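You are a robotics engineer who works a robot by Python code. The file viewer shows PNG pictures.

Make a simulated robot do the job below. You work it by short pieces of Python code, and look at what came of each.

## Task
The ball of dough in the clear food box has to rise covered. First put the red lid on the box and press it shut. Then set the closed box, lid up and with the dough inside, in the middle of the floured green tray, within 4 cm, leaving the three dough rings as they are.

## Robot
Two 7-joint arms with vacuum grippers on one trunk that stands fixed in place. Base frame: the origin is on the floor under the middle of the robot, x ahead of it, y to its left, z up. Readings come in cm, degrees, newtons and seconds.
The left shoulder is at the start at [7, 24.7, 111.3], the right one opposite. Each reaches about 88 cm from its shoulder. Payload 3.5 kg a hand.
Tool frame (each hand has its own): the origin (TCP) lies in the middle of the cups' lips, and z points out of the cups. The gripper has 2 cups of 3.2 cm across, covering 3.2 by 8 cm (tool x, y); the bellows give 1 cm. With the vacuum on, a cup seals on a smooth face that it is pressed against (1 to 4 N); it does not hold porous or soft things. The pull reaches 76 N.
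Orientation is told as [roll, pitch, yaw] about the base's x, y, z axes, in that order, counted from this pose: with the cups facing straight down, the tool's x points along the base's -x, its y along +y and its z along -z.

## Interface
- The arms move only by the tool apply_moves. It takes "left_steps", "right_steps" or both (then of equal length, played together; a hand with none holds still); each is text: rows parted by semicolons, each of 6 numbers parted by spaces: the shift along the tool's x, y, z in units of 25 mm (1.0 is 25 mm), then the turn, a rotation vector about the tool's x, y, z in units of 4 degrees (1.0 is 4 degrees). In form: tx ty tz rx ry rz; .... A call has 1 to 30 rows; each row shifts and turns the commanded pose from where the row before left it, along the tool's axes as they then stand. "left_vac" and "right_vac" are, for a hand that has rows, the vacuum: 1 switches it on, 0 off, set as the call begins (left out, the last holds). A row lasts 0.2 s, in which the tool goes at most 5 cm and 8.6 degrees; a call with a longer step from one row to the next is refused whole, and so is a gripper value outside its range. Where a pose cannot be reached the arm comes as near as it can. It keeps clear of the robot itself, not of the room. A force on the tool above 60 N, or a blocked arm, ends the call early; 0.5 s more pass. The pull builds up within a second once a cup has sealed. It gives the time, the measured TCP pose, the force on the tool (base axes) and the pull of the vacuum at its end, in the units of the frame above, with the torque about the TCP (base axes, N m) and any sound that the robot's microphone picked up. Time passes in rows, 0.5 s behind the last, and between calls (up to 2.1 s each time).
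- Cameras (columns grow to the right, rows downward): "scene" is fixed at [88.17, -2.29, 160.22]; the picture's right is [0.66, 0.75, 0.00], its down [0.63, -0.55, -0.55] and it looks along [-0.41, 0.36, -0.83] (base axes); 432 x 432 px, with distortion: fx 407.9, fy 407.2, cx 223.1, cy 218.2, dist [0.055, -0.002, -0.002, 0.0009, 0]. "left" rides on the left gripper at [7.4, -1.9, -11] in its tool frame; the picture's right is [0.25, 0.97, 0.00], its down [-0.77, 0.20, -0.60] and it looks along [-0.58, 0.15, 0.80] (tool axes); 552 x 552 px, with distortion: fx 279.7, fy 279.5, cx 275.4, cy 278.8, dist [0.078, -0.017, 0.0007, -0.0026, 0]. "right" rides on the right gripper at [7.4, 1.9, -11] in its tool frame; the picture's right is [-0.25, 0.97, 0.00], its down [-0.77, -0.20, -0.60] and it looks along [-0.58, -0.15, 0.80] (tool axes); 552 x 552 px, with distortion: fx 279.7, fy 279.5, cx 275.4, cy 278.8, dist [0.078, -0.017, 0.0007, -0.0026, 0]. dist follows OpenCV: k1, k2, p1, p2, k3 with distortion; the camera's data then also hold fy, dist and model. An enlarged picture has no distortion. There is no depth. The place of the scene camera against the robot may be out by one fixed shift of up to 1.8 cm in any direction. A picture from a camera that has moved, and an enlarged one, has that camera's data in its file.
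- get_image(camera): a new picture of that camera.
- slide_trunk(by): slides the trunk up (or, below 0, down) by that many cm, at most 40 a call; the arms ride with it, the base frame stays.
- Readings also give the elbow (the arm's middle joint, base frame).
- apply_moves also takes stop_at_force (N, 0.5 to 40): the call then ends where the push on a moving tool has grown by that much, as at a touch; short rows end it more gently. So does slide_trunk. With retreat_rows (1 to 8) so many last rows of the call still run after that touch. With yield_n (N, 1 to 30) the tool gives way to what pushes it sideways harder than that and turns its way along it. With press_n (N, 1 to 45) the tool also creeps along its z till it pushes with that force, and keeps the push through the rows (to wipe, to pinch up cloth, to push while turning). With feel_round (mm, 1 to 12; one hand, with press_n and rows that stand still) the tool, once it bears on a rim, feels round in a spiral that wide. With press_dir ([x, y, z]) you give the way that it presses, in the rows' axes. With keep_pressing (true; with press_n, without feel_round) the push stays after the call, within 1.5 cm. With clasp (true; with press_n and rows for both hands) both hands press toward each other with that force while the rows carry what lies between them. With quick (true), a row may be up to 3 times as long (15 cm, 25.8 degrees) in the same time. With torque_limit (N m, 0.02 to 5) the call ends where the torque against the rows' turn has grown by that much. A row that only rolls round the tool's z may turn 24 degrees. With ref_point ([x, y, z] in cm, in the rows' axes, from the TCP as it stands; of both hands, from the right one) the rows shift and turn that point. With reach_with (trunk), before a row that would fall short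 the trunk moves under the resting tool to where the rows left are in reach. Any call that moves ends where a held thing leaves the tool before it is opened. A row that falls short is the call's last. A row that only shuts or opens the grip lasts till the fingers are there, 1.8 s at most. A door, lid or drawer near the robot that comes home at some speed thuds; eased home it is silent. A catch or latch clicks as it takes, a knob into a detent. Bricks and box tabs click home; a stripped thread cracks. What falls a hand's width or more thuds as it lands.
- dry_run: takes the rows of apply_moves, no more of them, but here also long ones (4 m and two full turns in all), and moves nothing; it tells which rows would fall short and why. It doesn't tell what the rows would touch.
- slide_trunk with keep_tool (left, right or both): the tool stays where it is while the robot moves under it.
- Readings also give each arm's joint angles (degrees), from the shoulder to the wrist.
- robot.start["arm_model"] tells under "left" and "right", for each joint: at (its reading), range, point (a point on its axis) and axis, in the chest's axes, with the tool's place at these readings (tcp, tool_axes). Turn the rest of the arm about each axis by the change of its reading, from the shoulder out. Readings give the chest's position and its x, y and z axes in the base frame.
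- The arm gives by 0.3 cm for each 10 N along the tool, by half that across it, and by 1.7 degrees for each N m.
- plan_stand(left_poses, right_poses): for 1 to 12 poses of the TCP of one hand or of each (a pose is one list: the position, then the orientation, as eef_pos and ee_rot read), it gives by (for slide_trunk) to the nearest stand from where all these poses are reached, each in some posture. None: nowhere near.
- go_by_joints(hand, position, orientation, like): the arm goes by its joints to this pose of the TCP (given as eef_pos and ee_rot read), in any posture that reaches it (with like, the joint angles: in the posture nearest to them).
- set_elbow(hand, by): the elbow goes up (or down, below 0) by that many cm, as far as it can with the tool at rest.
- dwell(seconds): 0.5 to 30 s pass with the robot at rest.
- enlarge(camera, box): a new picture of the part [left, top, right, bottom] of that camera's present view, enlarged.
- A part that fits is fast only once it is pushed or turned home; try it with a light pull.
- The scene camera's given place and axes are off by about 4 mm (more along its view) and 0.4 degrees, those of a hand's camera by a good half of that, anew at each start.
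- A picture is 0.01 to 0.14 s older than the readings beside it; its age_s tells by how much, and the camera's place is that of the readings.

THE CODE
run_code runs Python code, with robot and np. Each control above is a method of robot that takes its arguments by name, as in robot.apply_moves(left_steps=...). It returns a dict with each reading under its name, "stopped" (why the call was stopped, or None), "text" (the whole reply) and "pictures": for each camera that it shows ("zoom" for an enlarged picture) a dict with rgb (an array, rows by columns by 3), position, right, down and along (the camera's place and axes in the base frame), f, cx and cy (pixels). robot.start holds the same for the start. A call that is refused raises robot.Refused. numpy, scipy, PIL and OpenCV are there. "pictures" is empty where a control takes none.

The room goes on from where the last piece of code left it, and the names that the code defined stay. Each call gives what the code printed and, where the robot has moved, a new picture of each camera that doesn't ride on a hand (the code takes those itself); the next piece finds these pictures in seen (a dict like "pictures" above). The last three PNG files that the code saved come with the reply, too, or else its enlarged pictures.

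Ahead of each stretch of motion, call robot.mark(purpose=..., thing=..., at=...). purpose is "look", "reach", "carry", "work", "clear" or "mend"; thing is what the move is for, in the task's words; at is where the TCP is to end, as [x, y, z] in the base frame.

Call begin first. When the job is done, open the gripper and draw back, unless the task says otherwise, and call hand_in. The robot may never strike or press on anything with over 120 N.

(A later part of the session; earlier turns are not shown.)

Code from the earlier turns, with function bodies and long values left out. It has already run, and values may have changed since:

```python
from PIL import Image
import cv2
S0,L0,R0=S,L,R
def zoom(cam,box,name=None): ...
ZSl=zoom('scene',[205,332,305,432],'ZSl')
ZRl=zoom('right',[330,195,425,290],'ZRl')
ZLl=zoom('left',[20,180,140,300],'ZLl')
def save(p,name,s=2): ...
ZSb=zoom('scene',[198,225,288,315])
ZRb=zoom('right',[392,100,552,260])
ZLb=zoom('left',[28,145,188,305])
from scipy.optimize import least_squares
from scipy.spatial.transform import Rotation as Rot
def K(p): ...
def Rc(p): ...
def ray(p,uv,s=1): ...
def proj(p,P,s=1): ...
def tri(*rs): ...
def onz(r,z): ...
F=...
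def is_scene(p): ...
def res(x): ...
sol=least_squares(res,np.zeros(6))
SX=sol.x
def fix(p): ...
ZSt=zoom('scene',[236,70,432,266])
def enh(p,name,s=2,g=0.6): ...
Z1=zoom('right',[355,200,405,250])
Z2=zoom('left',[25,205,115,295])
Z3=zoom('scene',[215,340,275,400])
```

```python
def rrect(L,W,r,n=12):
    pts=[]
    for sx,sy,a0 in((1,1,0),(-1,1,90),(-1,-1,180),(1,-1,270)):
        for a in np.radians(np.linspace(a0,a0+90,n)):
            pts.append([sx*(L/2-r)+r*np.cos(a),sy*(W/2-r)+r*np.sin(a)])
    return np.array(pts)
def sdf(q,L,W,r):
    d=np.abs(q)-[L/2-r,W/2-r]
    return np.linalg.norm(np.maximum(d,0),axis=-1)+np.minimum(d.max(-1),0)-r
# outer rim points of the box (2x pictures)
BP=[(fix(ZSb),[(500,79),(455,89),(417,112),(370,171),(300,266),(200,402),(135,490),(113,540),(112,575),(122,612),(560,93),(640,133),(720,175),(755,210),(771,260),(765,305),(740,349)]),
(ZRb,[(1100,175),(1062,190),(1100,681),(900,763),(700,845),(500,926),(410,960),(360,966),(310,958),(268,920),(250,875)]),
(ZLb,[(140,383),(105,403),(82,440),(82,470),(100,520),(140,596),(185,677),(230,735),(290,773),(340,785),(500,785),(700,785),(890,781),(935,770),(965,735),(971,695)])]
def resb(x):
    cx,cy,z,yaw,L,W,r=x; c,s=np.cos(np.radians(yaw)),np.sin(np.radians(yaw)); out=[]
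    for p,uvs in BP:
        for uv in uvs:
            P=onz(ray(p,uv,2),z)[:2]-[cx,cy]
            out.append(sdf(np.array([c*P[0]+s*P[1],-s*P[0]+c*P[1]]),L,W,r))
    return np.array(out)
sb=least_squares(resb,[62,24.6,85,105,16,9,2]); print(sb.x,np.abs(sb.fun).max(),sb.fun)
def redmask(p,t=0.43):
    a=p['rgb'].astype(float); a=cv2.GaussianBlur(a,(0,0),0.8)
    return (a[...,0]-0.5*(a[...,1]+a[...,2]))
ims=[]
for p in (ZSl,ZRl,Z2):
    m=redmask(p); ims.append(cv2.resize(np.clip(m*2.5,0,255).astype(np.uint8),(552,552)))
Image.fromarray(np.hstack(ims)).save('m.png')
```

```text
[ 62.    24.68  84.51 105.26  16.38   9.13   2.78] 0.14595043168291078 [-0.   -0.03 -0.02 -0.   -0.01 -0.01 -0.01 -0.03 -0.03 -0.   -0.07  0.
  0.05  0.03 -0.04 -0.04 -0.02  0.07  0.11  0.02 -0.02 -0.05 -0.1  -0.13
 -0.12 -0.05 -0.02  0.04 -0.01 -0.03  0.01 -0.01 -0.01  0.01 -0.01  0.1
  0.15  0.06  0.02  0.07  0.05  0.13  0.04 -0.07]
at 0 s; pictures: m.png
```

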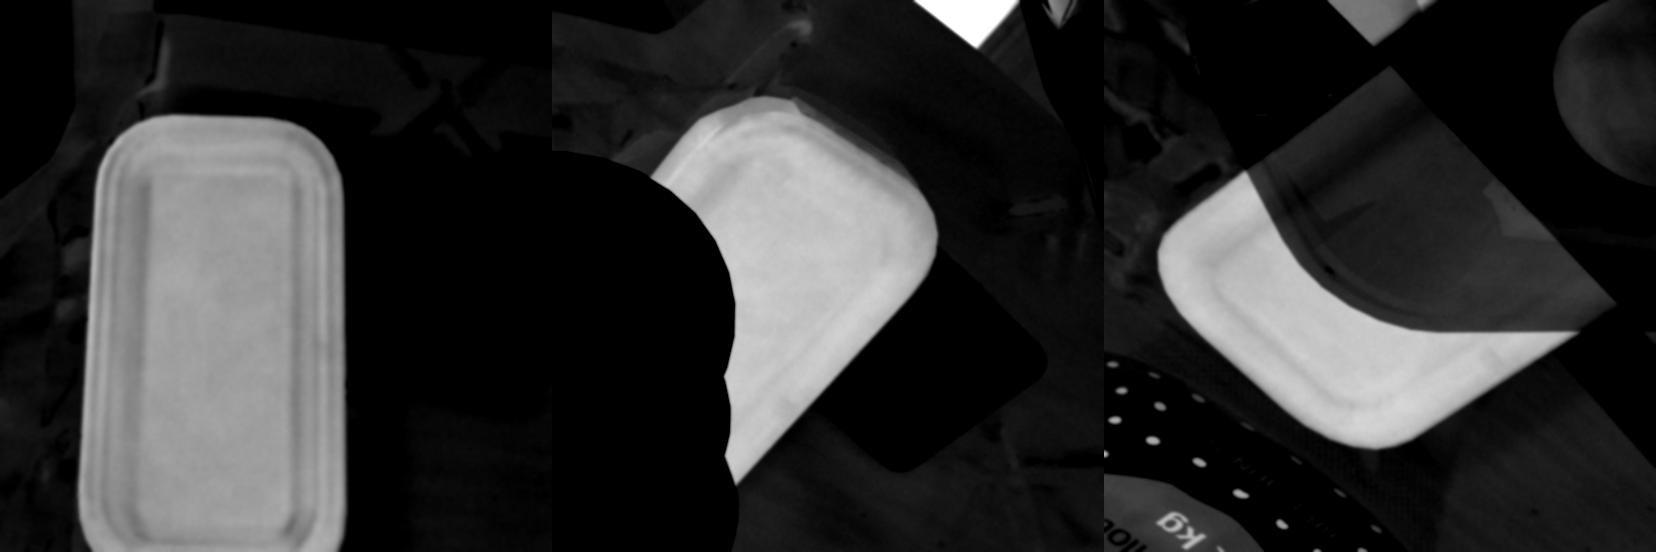

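```python
from scipy import ndimage as ndi
def contour(p,thr=35,step=6):
    m=redmask(p); b=(m>thr).astype(np.uint8)
    cs,_=cv2.findContours(b,cv2.RETR_EXTERNAL,cv2.CHAIN_APPROX_NONE)
    c=max(cs,key=cv2.contourArea)[:,0,:].astype(float)
    # subpixel
    gy,gx=np.gradient(m); out=[]
    for u,v in c[::step]:
        i,j=int(v),int(u)
        if min(i,j)<3 or max(i,j)>m.shape[0]-4: continue
        g=np.array([gx[i,j],gy[i,j]]); n=g@g
        if n<4: continue
        out.append(np.array([u,v])-g*(m[i,j]-thr)/n)
    return np.array(out)
cS=contour(ZSl,27); cR=contour(ZRl,33); cL=contour(Z2,40)
# drop occluded parts
teal=ndi.binary_dilation(ZRl['rgb'][...,1].astype(int)-ZRl['rgb'][...,0]>30,iterations=6)
cR=np.array([c for c in cR if not teal[int(c[1]),int(c[0])] and not (240<c[0]<368 and c[1]<190)])
cL=np.array([c for c in cL if (c[0]<135) or (c[1]>340)])
def rays(p,uvs,s=1):
    return np.array(p['position'],float),np.array([ray(p,uv,s)[1] for uv in uvs])
LV=[rays(fix(ZSl),cS),rays(ZRl,cR),rays(Z2,np.vstack([cL,[[200,128.5],[240,98],[280,67],[495,318]]]))]
def lidres(x,views,dims=None):
    c=x[:3]; Rm=Rot.from_euler('xyz',x[3:6],degrees=True).as_matrix()
    L,W,r,h,b=x[6:11] if dims is None else dims
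    out=[]
    prof=[(-b+b*np.sin(a),b-b*np.cos(a)) for a in np.radians([0,20,40,60,90])]+[(-h,0),(-h/2,0)]
    for o,V in views:
        o2=(o-c)@Rm; V2=V@Rm; ds=[]
        for z,ins in prof:
            q=o2[:2]+V2[:,:2]*((z-o2[2])/V2[:,2])[:,None]
            ds.append(sdf(q,L,W,r)+ins)
        out.append(np.min(ds,0))
    return np.concatenate(out)
f=lambda x:np.r_[lidres(x,LV)/0.05,(x[10]-0.3)/0.05,(x[9]-1.2)/0.2]
sl=least_squares(f,[78,10,69,0,0,138,17,9.5,2.8,1.2,.3],loss='soft_l1'); print(sl.x,np.std(sl.fun)*.05)
J=sl.jac; print(np.sqrt(np.diag(np.linalg.inv(J.T@J))))
# phone corners
for k,v in {'ph1':[(fix(ZSl),(1228,725),3),(ZRl,(836,839),2),(ZLb,(692,923),2)],'ph2':[(fix(ZSl),(918,431),3),(ZRl,(812,529),2)],'spot':[(fix(ZSl),(1268,1128),3),(ZRl,(780,1089),2),(ZLb,(598,984),2)],'spot2':[(ZRl,(624,1028),2),(ZLb,(467,987),2)]}.items():
    print(k,*tri(*[ray(*a) for a in v]))
def draw(p,curves,s=2,g=0.7):
    a=(255*(p['rgb']/255.)**g).astype(np.uint8); a=cv2.resize(a,None,fx=s,fy=s,interpolation=cv2.INTER_CUBIC)
    for C,col in curves:
        uv=proj(p,C,s); cv2.polylines(a,[np.round(uv*16).astype(np.int32)],True,col,1,cv2.LINE_AA,4)
    return a
def ring(x,dims,z,ins=0):
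    Rm=Rot.from_euler('xyz',x[3:6],degrees=True).as_matrix(); q=rrect(dims[0]-2*ins,dims[1]-2*ins,max(dims[2]-ins,0.1))
    return np.c_[q,np.full(len(q),z)]@Rm.T+x[:3]
x=sl.x
cur=[(ring(x,x[6:],-x[10]),(255,255,0)),(ring(x,x[6:],-x[9]),(0,255,255))]
Image.fromarray(np.hstack([cv2.resize(draw(p,cur),(700,700),interpolation=cv2.INTER_AREA) for p in (fix(ZSl),ZRl,Z2)])).save('m.png')
```

```text
[ 78.01  10.32  69.05  -5.8    1.54 135.67  17.41   9.78   3.02   1.46
   0.27] 0.0807746709655548
[0.03 0.02 0.05 0.22 0.27 0.08 0.06 0.01 0.03 0.07 0.06]
ph1 [84.75 20.32 67.76] [0.05, 0.17, 0.15]
ph2 [78.04 20.06 67.01] [0.01, 0.01]
spot [88.92 17.4  68.45] [1.18, 1.58, 0.86]
spot2 [84.9  15.22 72.08] [0.42, 0.42]
at 0 s; pictures: none, as the robot has not moved
```

View /workdir/runs/start0/m.png

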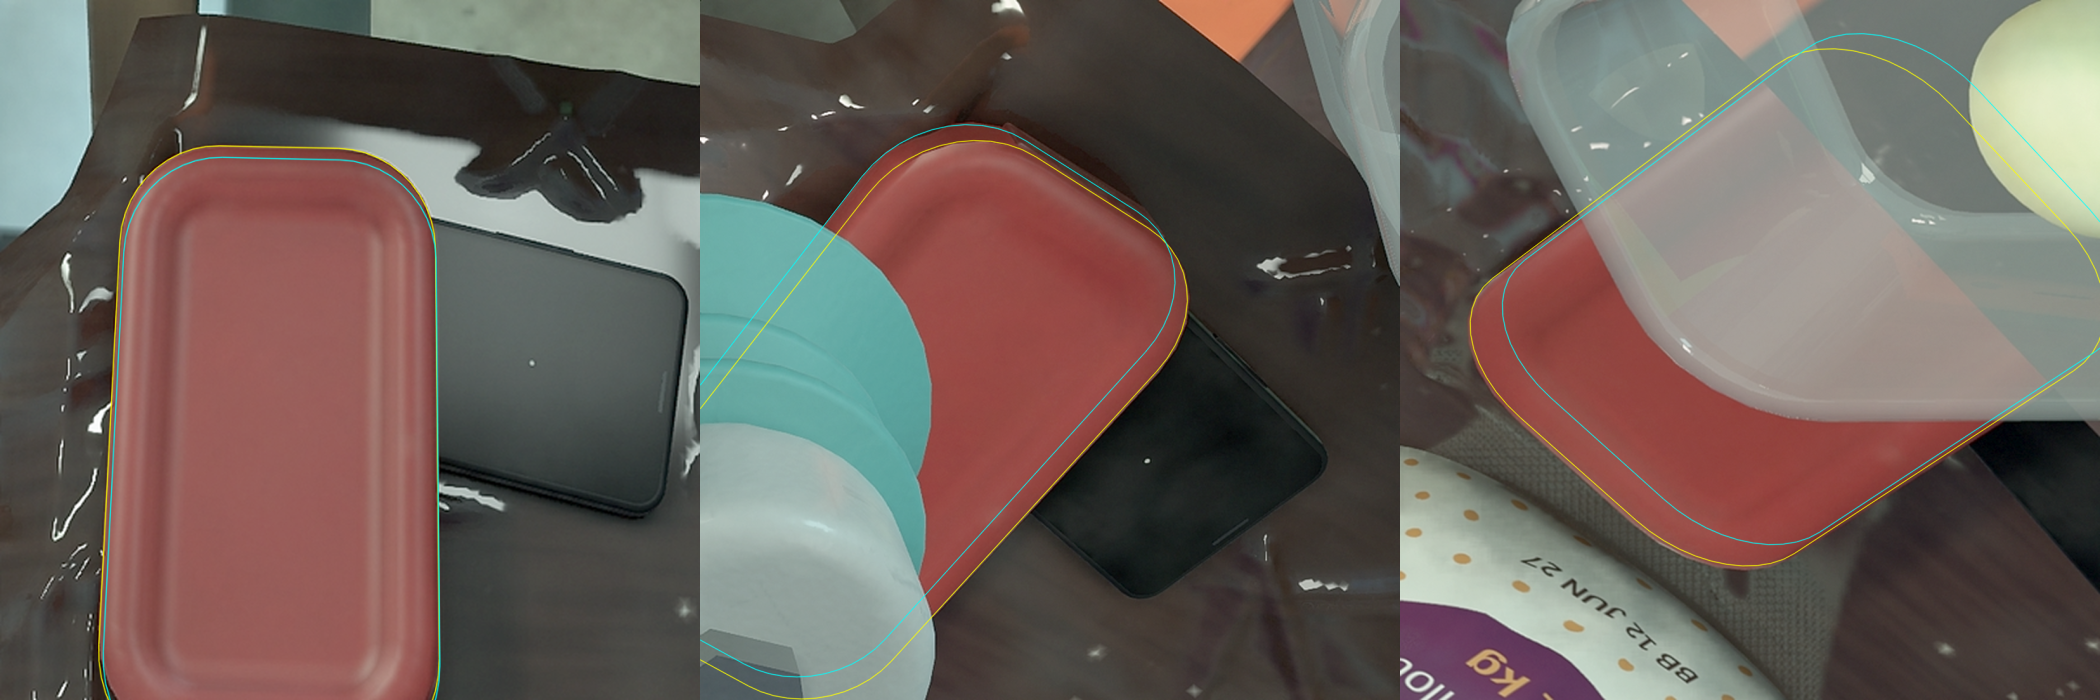

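```python
LID0=sl.x.copy()
TP=[(fix(ZSt),3,[(140,260),(400,260),(700,260),(1020,260),(1075,274),(1103,308),(1135,470),(1170,640),(1198,780),(100,274),(79,305),(77,450),(74,600),(72,770)]),
(L0,2,[(465,318),(478,285),(495,270),(600,192),(700,116),(850,3),(1013,20),(1030,175),(1055,370),(1078,535),(1070,560),(1050,570),(900,618),(730,671),(580,508),(520,421),(472,345)])]
def resrr(x,PP):
    cx,cy,z,yaw,L,W,r=x; c,s=np.cos(np.radians(yaw)),np.sin(np.radians(yaw)); out=[]
    for p,sc,uvs in PP:
        for uv in uvs:
            P=onz(ray(p,uv,sc),z)[:2]-[cx,cy]
            out.append(sdf(np.array([c*P[0]+s*P[1],-s*P[0]+c*P[1]]),L,W,r))
    return np.array(out)
st=least_squares(lambda x:resrr(x,TP),[50,62,85,48,40,30,2]); print('tray',st.x,np.abs(st.fun).max())
TRAY=st.x
R0m=np.diag([-1.,1,-1])
def Rtool(rpy): return Rot.from_euler('xyz',rpy,degrees=True).as_matrix()@R0m
def rpy_of(Rm): return Rot.from_matrix(Rm@R0m.T).as_euler('xyz',degrees=True)
AM=robot.start['arm_model']
def fk(hand,q):
    m=AM[hand]; T=np.eye(4); pts=[]
    for i in range(7):
        a=np.array(m['axis'][i]);a=a/np.linalg.norm(a);p=np.array(m['point'][i])
        pts.append(T[:3,:3]@p+T[:3,3])
        Rm=Rot.from_rotvec(a*np.radians(q[i]-m['at'][i])).as_matrix()
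        D=np.eye(4);D[:3,:3]=Rm;D[:3,3]=p-Rm@p;T=T@D
    return T[:3,:3]@np.array(m['tcp'])+T[:3,3],T[:3,:3]@np.array(m['tool_axes']).T,np.array(pts)
for e in (2,10,15,20,25,30,40,50):
    q=list(AM['left']['at']);q[3]=e;_,_,pts=fk('left',q);print(e,np.linalg.norm(pts[5]-pts[1]))
Rl=Rot.from_euler('xyz',LID0[3:6],degrees=True).as_matrix()
Rg=np.c_[Rl[:,1],Rl[:,0],-Rl[:,2]]; print(Rg,rpy_of(Rg))
for off in (0,1,2,2.5,3):
    P=LID0[:3]+Rl[:,0]*off-Rl[:,2]*0.8
    W=P-19*Rg[:,2]
    r=robot.plan_stand(left_poses=[list(map(float,np.r_[P,rpy_of(Rg)]))]); print(off,P,np.hypot(W[0]-7,W[1]-24.65),r['text'])
```

```text
tray [51.37 63.16 83.79 46.19 40.75 29.73 -0.67] 0.9230496296521964
2 66.84519888569386
10 67.03641631938278
15 66.9922229881009
20 66.82216337075256
25 66.526573886292
30 66.10603959274043
40 64.89371591128253
50 63.194815342733605
[[-0.69 -0.72  0.09]
 [-0.71  0.7   0.05]
 [-0.1  -0.03 -0.99]] [-1.55 -5.8  45.82]
0 [78.08 10.36 68.26] 71.04626576220835 by: None
1 [77.37 11.06 68.23] 70.1995155197715 by: None
2 [76.65 11.76 68.2 ] 69.35683547980526 by: None
2.5 [76.3  12.11 68.19] 68.93706845807651 by: None
3 [75.94 12.46 68.17] 68.51837581584039 by: None
at 0 s; pictures: scene
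```

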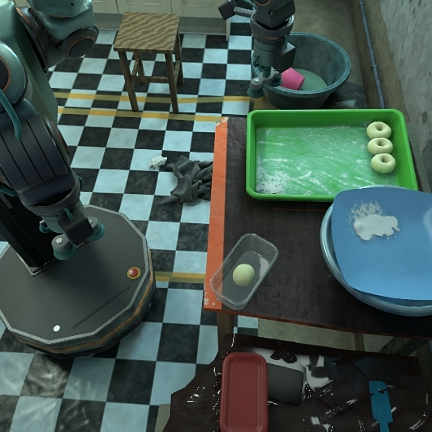

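```python
def grasp(lid,al,ac,a1,a2,depth=0.6):
    Rl=Rot.from_euler('xyz',lid[3:6],degrees=True).as_matrix()
    Rg=np.c_[Rl[:,1],Rl[:,0],-Rl[:,2]]
    # lean wrist toward +tool x by a1, toward +tool y by a2
    Rg=Rg@Rot.from_rotvec(np.radians([a2,-a1,0])).as_matrix()
    return lid[:3]+Rl@[al,ac,-depth],Rg
for al,ac,a1,a2 in [(2.2,.8,4,3),(2.2,.8,6,3),(2.2,.8,8,4),(2.2,.8,10,4),(2.2,.8,10,6),(2.2,.8,12,5),(2.2,.8,15,5),(0,0,15,8),(0,0,20,8)]:
    P,Rg=grasp(LID0,al,ac,a1,a2); W=P-19*Rg[:,2]
    r=robot.plan_stand(left_poses=[list(map(float,np.r_[P,rpy_of(Rg)]))]); print((al,ac,a1,a2),P,rpy_of(Rg),W,round(np.hypot(W[0]-7,W[1]-24.65),2),r['text'])
A1=zoom('scene',[0,90,180,270]); enh(A1,'A1',2,0.6)
A2=zoom('scene',[205,0,315,110]); enh(A2,'A2',2,0.6)
ch=np.array(robot.start['chest position'])
print(proj(fix(A1),np.array(AM['right']['point'][3:]+[AM['right']['tcp']])+ch,2), A1['f']*2/((np.array(AM['right']['point'][3:])+ch-fix(A1)['position'])@A1['along']))
print(proj(fix(A2),np.array(AM['left']['point'][3:]+[AM['left']['tcp']])+ch,2), A2['f']*2/((np.array(AM['left']['point'][3:])+ch-fix(A2)['position'])@A2['along']))
```

```text
(2.2, 0.8, 4, 3) [75.94 11.32 68.31] [-4.58 -9.79 46.04] [72.61 10.05 86.98] 67.21 by: None
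(2.2, 0.8, 6, 3) [75.94 11.32 68.31] [ -4.6  -11.79  46.15] [72.16  9.58 86.85] 66.88 by: None
(2.2, 0.8, 8, 4) [75.94 11.32 68.31] [ -5.65 -13.78  46.33] [71.48  9.35 86.68] 66.27 by: None
(2.2, 0.8, 10, 4) [75.94 11.32 68.31] [ -5.68 -15.78  46.47] [71.03  8.89 86.51] 65.95 by: None
(2.2, 0.8, 10, 6) [75.94 11.32 68.31] [ -7.72 -15.76  46.65] [70.57  9.35 86.43] 65.39 by: -20.0
(2.2, 0.8, 12, 5) [75.94 11.32 68.31] [ -6.75 -17.76  46.71] [70.37  8.66 86.28] 65.35 by: -20.0
(2.2, 0.8, 15, 5) [75.94 11.32 68.31] [ -6.84 -20.75  46.95] [69.72  7.98 85.96] 64.9 by: -20.0
(0, 0, 15, 8) [78.07 10.35 68.45] [ -9.95 -20.71  47.36] [71.17  7.71 85.96] 66.37 by: None
(0, 0, 20, 8) [78.07 10.35 68.45] [-10.22 -25.68  47.94] [70.14  6.59 85.31] 65.67 by: -30.0
[[-1486.09   138.24]
 [  -21.33     3.24]
 [  148.72   333.16]
 [  233.37   478.82]
 [  387.23   743.58]] [52.57 45.53 43.51 39.49]
[[-1156.61  -959.33]
 [  339.92  -495.72]
 [  569.96  -113.56]
 [  541.2    160.2 ]
 [  484.92   694.78]] [63.42 53.93 52.36 48.73]
at 0 s; pictures: scene, A1.png, A2.png
```

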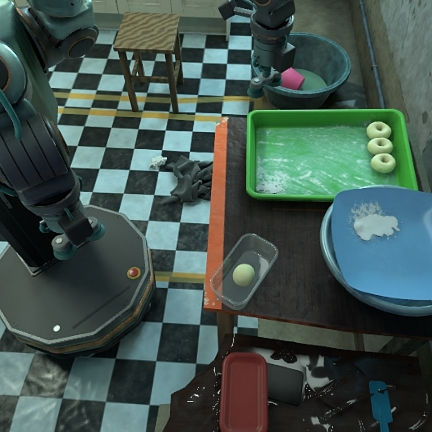

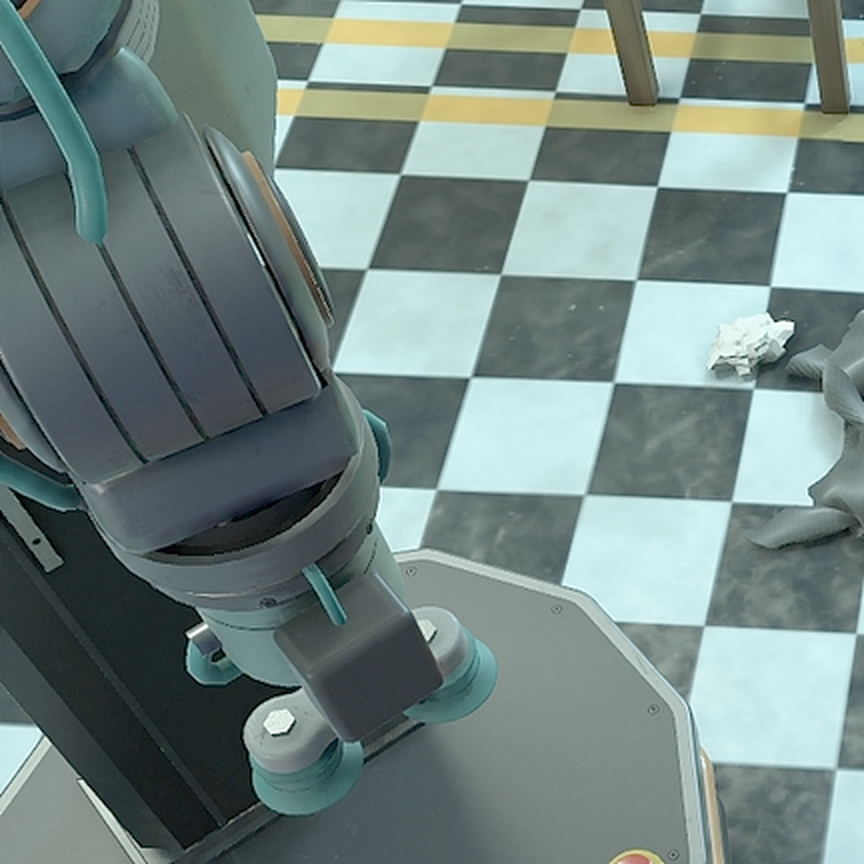

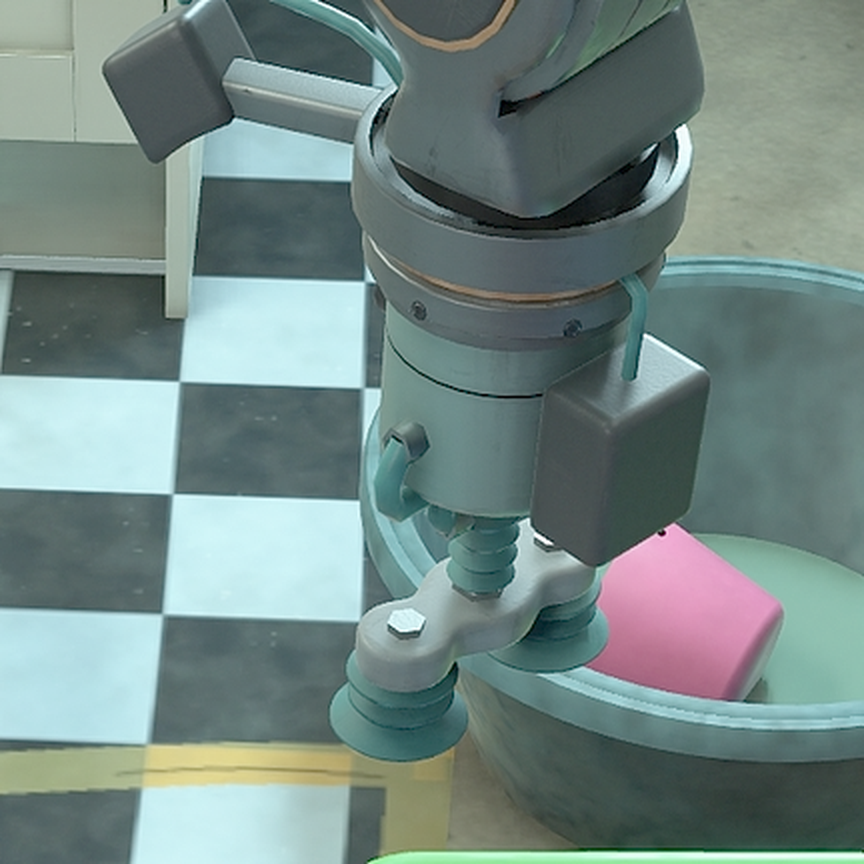

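```python
from scipy.spatial.transform import Slerp
def rows_from(poses,P0,R0):
    rows=[];P,Rm=np.array(P0,float),R0
    for Pn,Rn in poses:
        t=Rm.T@(Pn-P)/2.5; w=np.degrees(Rot.from_matrix(Rm.T@Rn).as_rotvec())/4
        rows.append(np.r_[t,w]);P,Rm=np.array(Pn,float),Rn
    return np.array(rows)
def txt(rows): return '; '.join(' '.join('%.4f'%v for v in r) for r in rows)
P0=np.array(robot.start['left_eef_pos']);Rs=Rtool(robot.start['left_ee_rot'])
sh=np.array(AM['left']['point'][1])+ch
for a1,a2 in [(12,5),(10,4),(8,4),(6,3),(0,0)]:
    P,Rg=grasp(LID0,2.2,.8,a1,a2); P=P+[0,0,20]
    r=robot.dry_run(left_steps=txt(rows_from([(np.array([62,25,95.]),Rs),(P,Rg)],P0,Rs)))
    print(a1,a2,np.linalg.norm(P-19*Rg[:,2]-sh),r['text'])
```

```text
12 5 65.51037592099885 every row is in reach
10 4 66.085690486693 every row is in reach
8 4 66.39447428189212 every row is in reach
6 3 66.991214284021 every row is in reach
0 0 68.83486568812464 every row is in reach
at 0 s; pictures: scene
```

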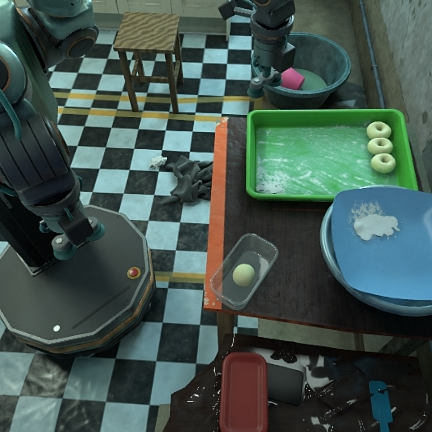

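```python
for dx in [0,0.5,1,2,3,5,8,12]:
    P,Rg=grasp(LID0,2.2,.8,0,0); P=P+[dx,0,20]
    r=robot.dry_run(left_steps=txt(rows_from([(np.array([62,25,95.]),Rs),(P,Rg)],P0,Rs)))
    print(dx,round(np.linalg.norm(P-19*Rg[:,2]-sh),2),r['text'])
print(r.keys())
```

```text
0 68.83 every row is in reach
0.5 69.32 every row is in reach
1 69.81 left hand would fall short: row 2 (row 2: the arm is stretched; short by 0.6 cm and 1.0 degrees; no clear posture reaches the last pose from here; it does with the tool turned by [-21.0, -21.0, -3.0] degrees about the base axes; with reach_with the robot looks for a place from which the rows are in reach)
2 70.79 left hand would fall short: row 2 (row 2: the arm is stretched; short by 1.8 cm and 4.0 degrees; no clear posture reaches the last pose from here; it does with the tool turned by [-21.0, -21.0, -3.0] degrees about the base axes; with reach_with the robot looks for a place from which the rows are in reach)
3 71.77 left hand would fall short: row 2 (row 2: the arm is stretched; short by 2.9 cm and 6.0 degrees; no clear posture reaches the last pose from here; it does with the tool turned by [-21.0, -21.0, -3.0] degrees about the base axes; with reach_with the robot looks for a place from which the rows are in reach)
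5 73.72 left hand would fall short: row 2 (row 2: the arm is stretched; short by 5.2 cm and 10.0 degrees; no clear posture reaches the last pose from here; with reach_with the robot looks for a place from which the rows are in reach)
8 76.66 left hand would fall short: row 2 (row 2: the arm is stretched; short by 8.5 cm and 15.0 degrees; no clear posture reaches the last pose from here; with reach_with the robot looks for a place from which the rows are in reach)
12 80.59 left hand would fall short: row 2 (row 2: the arm is stretched; short by 12.6 cm and 19.0 degrees; no clear posture reaches the last pose from here; with reach_with the robot looks for a place from which the rows are in reach)
dict_keys(['stopped', 'text', 'left hand would fall short', 'pictures'])
at 0 s; pictures: scene
```

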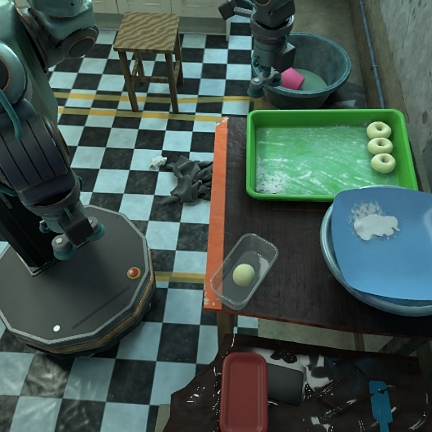

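```python
BOX=sb.x.copy()
boxrim=ring(np.r_[BOX[:3],0,0,BOX[3]],BOX[4:],0.2)
def ik(hand,P,Rm,q5,q0,chest):
    rg=np.array(AM[hand]['range'])
    def f(q):
        p,R_,_=fk(hand,q)
        return np.r_[p+chest-P,20*Rot.from_matrix(R_.T@Rm).as_rotvec(),0.05*(q[4]-q5)]
    s=least_squares(f,np.clip(q0,rg[:,0]+.1,rg[:,1]-.1),bounds=(rg[:,0],rg[:,1]))
    return s.x,np.linalg.norm(s.fun[:6])
def segd(A,B,Q):
    t=np.clip((Q-A)@(B-A)/((B-A)@(B-A)),0,1); return np.linalg.norm(A+t[:,None]*(B-A)-Q,axis=1).min()
for g in [(2.1,.6,7,2),(2.0,.5,5,3),(2.0,0,8,3)]:
  for dz in (-10,-13,-16,-20):
    c=ch+[0,0,dz]
    P,Rg=grasp(LID0,*g); P=P+0.7*Rg[:,2]
    for q5 in (-20,0,20):
        q,e=ik('left',P,Rg,q5,[90,-10,0,30,q5,-50,0],c); pts=fk('left',q)[2]+c
        print(g,dz,q.round(0),round(e,2),'d',round(np.linalg.norm(pts[5]-pts[1]),1),'el',pts[3].round(0),'j5',pts[4].round(1),'clr',round(min(segd(pts[3],pts[4],boxrim),segd(pts[4],pts[5],boxrim)),1))
```

```text
(2.1, 0.6, 7, 2) -10 [ 84. -13. -21.  13. -20. -60.  81.] 0.0 d 69.0 el [42. 18. 95.] j5 [66.3 12.7 89.3] clr 6.1
(2.1, 0.6, 7, 2) -10 [ 88. -15. -10.  23.   0. -56.  62.] 0.0 d 69.0 el [42. 16. 97.] j5 [65.6 10.6 89.4] clr 7.5
(2.1, 0.6, 7, 2) -10 [ 83. -15.  -1.  13.  20. -60.  43.] 0.0 d 69.0 el [41. 15. 94.] j5 [65.2  8.6 88.6] clr 8.1
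(2.1, 0.6, 7, 2) -13 [ 92. -15. -20.  26. -20. -55.  80.] 0.0 d 68.4 el [42. 16. 97.] j5 [66.4 12.4 89.8] clr 6.9
(2.1, 0.6, 7, 2) -13 [ 94. -16.  -8.  30.   0. -55.  61.] 0.0 d 68.4 el [42. 15. 98.] j5 [65.6 10.5 89.5] clr 7.7
(2.1, 0.6, 7, 2) -13 [ 92. -15.   2.  26.  20. -55.  43.] 0.0 d 68.4 el [42. 15. 97.] j5 [65.4  8.5 89.1] clr 8.7
(2.1, 0.6, 7, 2) -16 [ 97. -16. -19.  31. -20. -55.  79.] 0.0 d 67.9 el [42. 16. 97.] j5 [66.3 12.3 89.8] clr 7.0
(2.1, 0.6, 7, 2) -16 [ 99. -16.  -7.  34.   0. -55.  61.] 0.0 d 67.9 el [42. 15. 98.] j5 [65.6 10.5 89.4] clr 7.7
(2.1, 0.6, 7, 2) -16 [ 97. -15.   4.  31.  20. -55.  43.] 0.0 d 67.9 el [42. 15. 97.] j5 [65.4  8.6 89.2] clr 8.7
(2.1, 0.6, 7, 2) -20 [102. -16. -17.  34. -20. -57.  78.] 0.0 d 67.5 el [41. 15. 96.] j5 [66.2 12.3 89.6] clr 6.8
(2.1, 0.6, 7, 2) -20 [104. -16.  -6.  37.   0. -57.  60.] 0.0 d 67.5 el [41. 15. 97.] j5 [65.5 10.5 89.2] clr 7.5
(2.1, 0.6, 7, 2) -20 [103. -15.   5.  34.  20. -57.  43.] 0.0 d 67.5 el [41. 15. 96.] j5 [65.3  8.6 89. ] clr 8.5
(2.0, 0.5, 5, 3) -10 [ 83. -12. -18.  10. -19. -61.  79.] 0.08 d 69.0 el [42. 18. 94.] j5 [66.4 13.4 89.1] clr 5.6
(2.0, 0.5, 5, 3) -10 [ 87. -14.  -8.  21.   0. -57.  60.] 0.0 d 69.1 el [42. 17. 97.] j5 [65.8 11.3 89.3] clr 7.0
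(2.0, 0.5, 5, 3) -10 [ 82. -14.   0.  10.  19. -61.  42.] 0.08 d 69.0 el [41. 16. 94.] j5 [65.4  9.3 88.6] clr 7.5
(2.0, 0.5, 5, 3) -13 [ 91. -14. -18.  23. -20. -57.  78.] 0.0 d 68.5 el [42. 17. 96.] j5 [66.7 13.2 89.7] clr 6.5
(2.0, 0.5, 5, 3) -13 [ 94. -14.  -6.  28.   0. -56.  60.] 0.0 d 68.5 el [42. 16. 97.] j5 [65.9 11.2 89.5] clr 7.3
(2.0, 0.5, 5, 3) -13 [ 91. -14.   4.  23.  20. -57.  42.] 0.0 d 68.5 el [42. 16. 96.] j5 [65.7  9.2 89.2] clr 8.2
(2.0, 0.5, 5, 3) -16 [ 97. -15. -16.  29. -20. -56.  78.] 0.0 d 68.1 el [42. 16. 96.] j5 [66.6 13.1 89.7] clr 6.6
(2.0, 0.5, 5, 3) -16 [ 98. -14.  -5.  33.   0. -56.  60.] 0.0 d 68.1 el [42. 16. 97.] j5 [65.9 11.2 89.5] clr 7.3
(2.0, 0.5, 5, 3) -16 [ 97. -14.   6.  29.  20. -56.  42.] 0.0 d 68.1 el [42. 16. 96.] j5 [65.7  9.2 89.3] clr 8.2
(2.0, 0.5, 5, 3) -20 [102. -15. -15.  33. -20. -58.  77.] 0.0 d 67.6 el [42. 16. 95.] j5 [66.5 13.  89.5] clr 6.4
(2.0, 0.5, 5, 3) -20 [103. -14.  -4.  36.   0. -58.  59.] 0.0 d 67.6 el [41. 16. 96.] j5 [65.8 11.2 89.3] clr 7.1
(2.0, 0.5, 5, 3) -20 [102. -14.   6.  33.  20. -58.  42.] 0.0 d 67.6 el [42. 16. 95.] j5 [65.6  9.2 89.1] clr 8.0
(2.0, 0, 8, 3) -10 [ 84. -13. -22.  15. -20. -57.  81.] 0.0 d 68.9 el [42. 18. 95.] j5 [66.4 13.  89.4] clr 6.1
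(2.0, 0, 8, 3) -10 [ 88. -15. -10.  24.   0. -54.  62.] 0.0 d 68.9 el [42. 16. 97.] j5 [65.6 10.9 89.4] clr 7.3
(2.0, 0, 8, 3) -10 [ 84. -15.  -1.  15.  20. -57.  43.] 0.0 d 68.9 el [41. 15. 95.] j5 [65.3  8.9 88.7] clr 8.0
(2.0, 0, 8, 3) -13 [ 92. -15. -21.  26. -20. -54.  80.] 0.0 d 68.3 el [42. 16. 97.] j5 [66.4 12.7 89.8] clr 6.9
(2.0, 0, 8, 3) -13 [ 94. -15.  -9.  30.   0. -53.  61.] 0.0 d 68.3 el [42. 16. 98.] j5 [65.7 10.8 89.5] clr 7.6
(2.0, 0, 8, 3) -13 [ 92. -15.   3.  26.  20. -54.  43.] 0.0 d 68.3 el [42. 15. 97.] j5 [65.4  8.9 89.1] clr 8.5
(2.0, 0, 8, 3) -16 [ 97. -16. -20.  31. -20. -54.  79.] 0.0 d 67.9 el [42. 16. 97.] j5 [66.4 12.6 89.8] clr 6.9
(2.0, 0, 8, 3) -16 [ 99. -16.  -7.  34.   0. -54.  61.] 0.0 d 67.9 el [42. 15. 98.] j5 [65.6 10.8 89.4] clr 7.5
(2.0, 0, 8, 3) -16 [ 97. -15.   4.  31.  20. -54.  43.] 0.0 d 67.9 el [42. 15. 97.] j5 [65.4  8.9 89.2] clr 8.5
(2.0, 0, 8, 3) -20 [102. -16. -18.  35. -20. -55.  78.] 0.0 d 67.4 el [41. 15. 96.] j5 [66.3 12.5 89.6] clr 6.7
(2.0, 0, 8, 3) -20 [104. -16.  -6.  38.   0. -55.  60.] 0.0 d 67.4 el [41. 15. 97.] j5 [65.5 10.8 89.2] clr 7.3
(2.0, 0, 8, 3) -20 [103. -14.   5.  35.  20. -55.  43.] 0.0 d 67.4 el [41. 16. 96.] j5 [65.4  8.9 89. ] clr 8.2
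at 0 s; pictures: none, as the robot has not moved
```

```python
from scipy.interpolate import CubicSpline, PchipInterpolator
def pose(r,h='left'): return np.array(r[h+'_eef_pos'],float),Rtool(r[h+'_ee_rot'])
def path(P0,R0,pts,R1,n,rs=(0,1)):
    Q=np.vstack([P0]+list(pts)); d=np.r_[0,np.cumsum(np.linalg.norm(np.diff(Q,axis=0),axis=1))]; d/=d[-1]
    sp=PchipInterpolator(d,Q); sl_=Slerp([0,1],Rot.from_matrix([R0,R1]))
    t=np.arange(1,n+1)/n; s=0.5-0.5*np.cos(np.pi*t)
    u=np.clip((s-rs[0])/(rs[1]-rs[0]),0,1)
    return [(sp(a),sl_(b).as_matrix()) for a,b in zip(s,u)]
def show(r):
    print('\n'.join(l for l in r['text'].split('\n') if not l.startswith(('right_f','right_m','right_p','chest axes'))))
robot.mark(purpose='reach',thing='red lid',at=[75.3,10.9,74.3])
r=robot.slide_trunk(by=-16,keep_tool='right'); show(r)
P0,Rs=pose(r)
Pg,Rg=grasp(LID0,2.0,.5,7,2.5)
Ppre=Pg+6*Rl[:,2]
ps=path(P0,Rs,[[59,25,93],[71.5,11.5,87],Ppre],Rg,22,(0,0.9))
rows=rows_from(ps,P0,Rs); print(np.linalg.norm(rows[:,:3],axis=1).max()*2.5,np.linalg.norm(rows[:,3:],axis=1).max()*4,Ppre)
print(np.array([p for p,_ in ps]))
d=robot.dry_run(left_steps=txt(rows)); print(d['text'])
if d['text'].startswith('every') and not r['stopped']:
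    robot.mark(purpose='reach',thing='red lid',at=[float(v) for v in Ppre])
    r=robot.apply_moves(left_steps=txt(rows)); show(r)
```

```text
t: 2.2
left_eef_pos: [45.89, 44.09, 97.84]
left_ee_rot: [0.0, 0.0, 0.0]
left_force: [0.0, 0.6, -0.2]
left_moment: [0.02, 0.0, -0.01]
left_pull: 0.0
left_joint angles: [149.8, -7.1, -53.1, 103.5, -48.5, -51.5, -6.1]
left_elbow: [26.63, 22.74, 129.46]
right_eef_pos: [51.02, 0.49, 107.41]
right_ee_rot: [0.0, 0.0, 0.1]
right_joint angles: [145.9, -11.6, 52.6, 62.3, 83.0, -69.7, -31.9]
right_elbow: [27.86, -15.48, 126.83]
right hand out of reach, approached as far as the arm can: row 1
trunk travel left (down, up): [-49.5, 34.5]
chest position: [-0.08, 0.13, 99.74]
4.747410377636739 3.758797075012827 [75.75 11.07 74.32]
[[46.03 43.84 97.8 ]
 [46.47 43.1  97.67]
 [47.19 41.9  97.45]
 [48.19 40.26 97.12]
 [49.47 38.24 96.69]
 [51.01 35.89 96.15]
 [52.79 33.29 95.48]
 [54.79 30.49 94.71]
 [56.98 27.57 93.83]
 [59.32 24.6  92.87]
 [61.99 21.18 91.9 ]
 [64.88 17.56 90.88]
 [67.64 14.39 89.72]
 [69.98 12.24 88.36]
 [71.68 11.48 86.78]
 [72.95 11.31 84.63]
 [73.95 11.19 82.07]
 [74.69 11.12 79.54]
 [75.2  11.09 77.35]
 [75.52 11.07 75.69]
 [75.7  11.07 74.66]
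 [75.75 11.07 74.32]]
every row is in reach
t: 7.0
left_eef_pos: [75.63, 11.09, 74.27]
left_ee_rot: [-4.2, -12.9, 46.4]
left_force: [-0.1, 1.0, -0.3]
left_moment: [0.01, 0.0, 0.01]
left_pull: 0.0
left_joint angles: [103.7, -17.0, -9.7, 40.6, -6.7, -52.8, 67.1]
left_elbow: [41.17, 14.62, 105.2]
right_eef_pos: [51.03, 0.47, 107.37]
right_ee_rot: [0.0, 0.0, 0.1]
right_joint angles: [145.7, -11.4, 53.0, 62.5, 83.0, -69.2, -31.6]
right_elbow: [28.05, -14.77, 127.48]
left joints allow a turn about the tool's z of: [280.0, -150.0]
trunk travel left (down, up): [-49.5, 34.5]
chest position: [0.02, 0.08, 99.75]
at 7 s; pictures: scene
```

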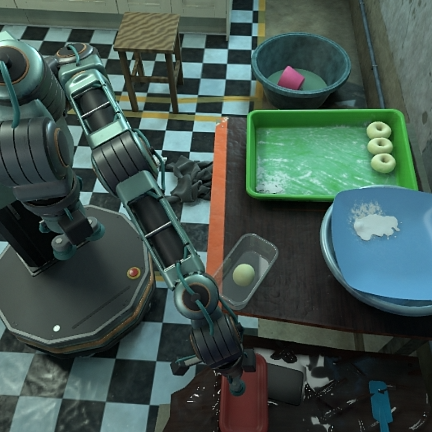

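```python
rpre=r
L1=robot.get_image(camera='left')['pictures']['left']; R1=robot.get_image(camera='right')['pictures']['right']
x=LID0
cur=[(ring(x,x[6:],-x[10]),(255,255,0)),(ring(x,x[6:],-x[9]),(0,255,255))]
Image.fromarray(draw(L1,cur)).save('L1.png'); enh(R1,'R1',2,0.7)
ZS1=zoom('scene',[160,272,320,432]); enh(ZS1,'ZS1',2,0.7)
```

```text
at 7 s; pictures: L1.png, R1.png, ZS1.png
```

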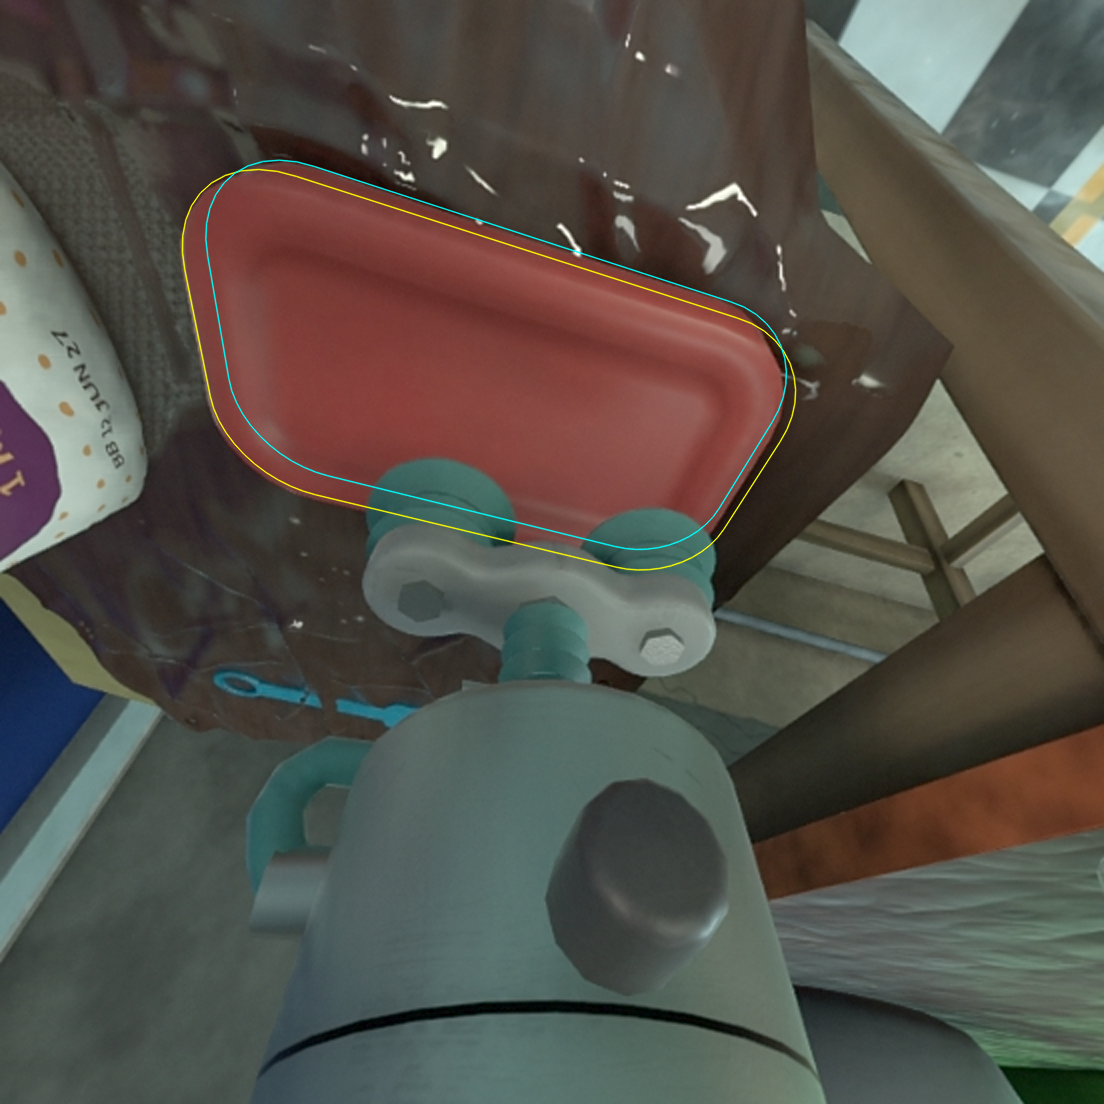

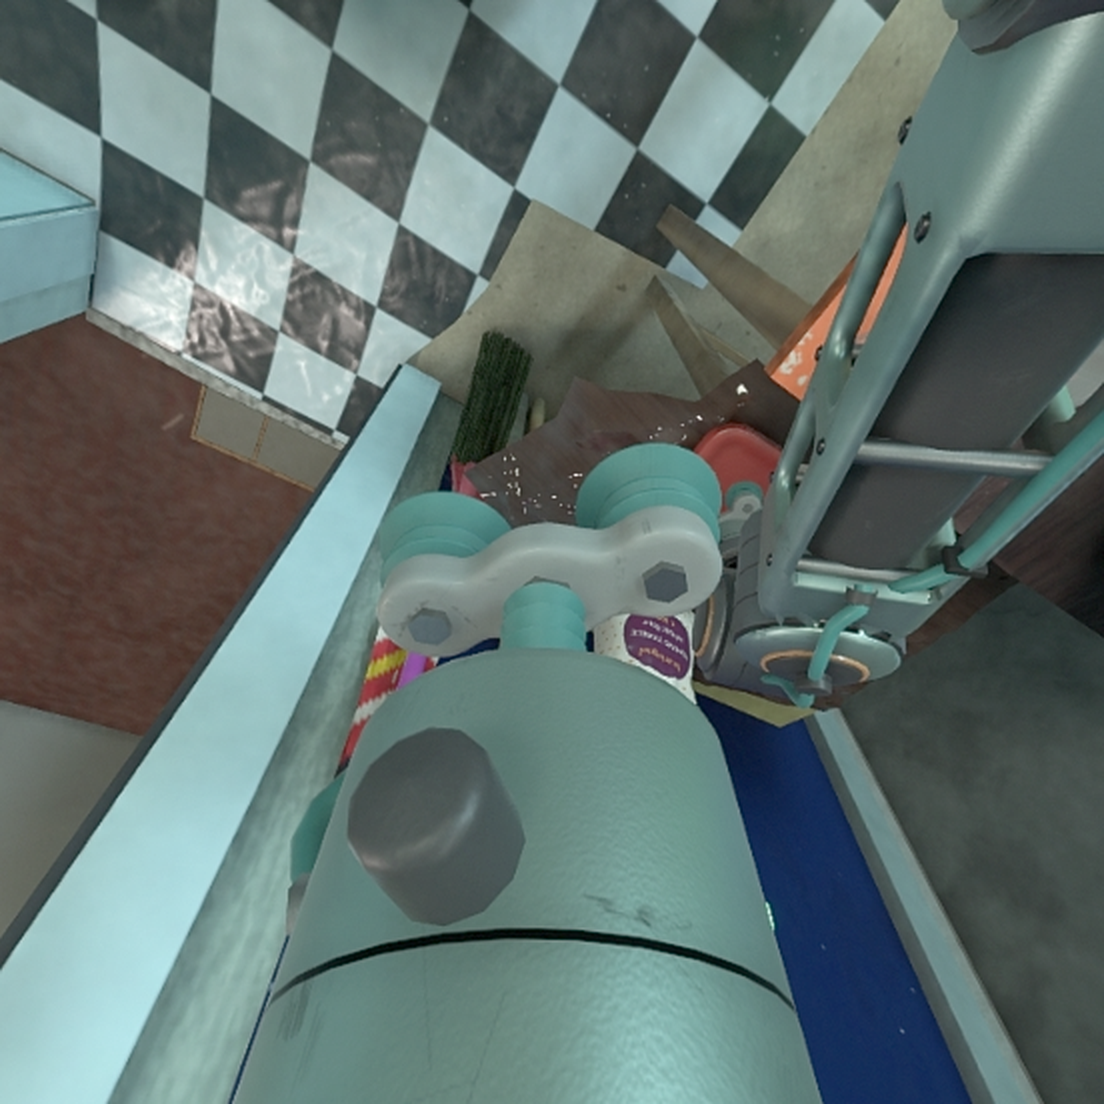

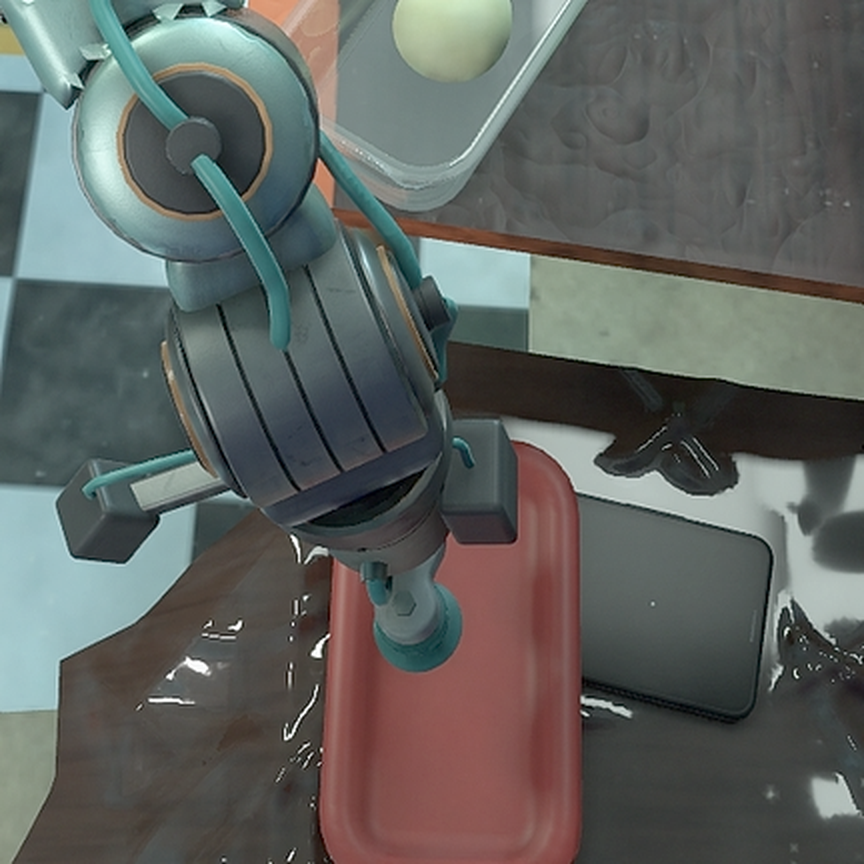

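```python
ZL1=zoom('left',[70,20,420,370])
def clean(p,c,it=5):
    t=ndi.binary_dilation(ndi.binary_opening(p['rgb'][...,1].astype(int)-p['rgb'][...,0]>18,iterations=2),iterations=it)
    return np.array([q for q in c if not t[int(q[1]),int(q[0])]])
m=redmask(ZL1); print(m[200,250],m[120,300],m[250,60])
c1=clean(ZL1,contour(ZL1,42,5)); c1=c1[c1[:,1]<385]
LV2=LV+[rays(ZL1,c1)]
def f(x):
    V=[(o+x[11+3*i:14+3*i],v) for i,(o,v) in enumerate(LV)]+[LV2[3]]
    return np.r_[lidres(x,V)/0.05,(x[10]-0.3)/0.1,(x[9]-1.2)/0.2,x[11:]/0.08]
s2=least_squares(f,np.r_[LID0,np.zeros(9)],loss='soft_l1'); print(s2.x,np.std(s2.fun)*.05)
x=LID1=s2.x[:11]
cur=[(ring(x,x[6:],-x[10]),(255,255,0)),(ring(x,x[6:],-x[9]),(0,255,255)),(ring(x,x[6:],-0.6,2.1),(255,255,255))]
Pg,Rg=grasp(LID1,1.9,.5,7,2.5); print(Pg,rpy_of(Rg))
th=np.linspace(0,2*np.pi,30)
for sy in(-2.4,2.4): cur.append((Pg+np.c_[1.6*np.cos(th),sy+1.6*np.sin(th),0*th]@Rg.T,(0,255,0)))
a=draw(ZL1,cur)
for c in c1: cv2.circle(a,(int(c[0]*2+.5),int(c[1]*2+.5)),1,(0,0,255),-1)
Image.fromarray(a).save('L1.png'); Image.fromarray(draw(fix(ZSl),cur)).save('m.png')
P0,Rs=pose(rpre)
Rl=Rot.from_euler('xyz',LID1[3:6],degrees=True).as_matrix()
print(robot.dry_run(left_steps=txt(rows_from([(Pg,Rg),(Pg-1.5*Rl[:,2],Rg)],P0,Rs)))['text'])
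c=np.array(rpre['chest position'])
q,e=ik('left',Pg-Rl[:,2],Rg,-3,rpre['left_joint angles'],c); pts=fk('left',q)[2]+c; print(q,e,np.linalg.norm(pts[5]-pts[1]),min(segd(pts[3],pts[4],boxrim),segd(pts[4],pts[5],boxrim)))
```

```text
56.97920125036844 8.90374657166685 69.15192676325307
[ 78.12  10.25  69.15  -5.7    1.87 135.47  16.91   9.76   2.99   1.6
   0.31   0.26  -0.18  -0.13   0.22  -0.28   0.16  -0.03   0.     0.03] 0.06238748423727522
[76.47 11.26 68.44] [ -4.45 -12.69  46.05]
every row is in reach
[ 90.32 -15.15 -10.66  24.95  -3.   -55.33  64.2 ] 8.147146590099367e-14 68.80926510808445 7.178151279464516
at 7 s; pictures: scene, L1.png, m.png
```

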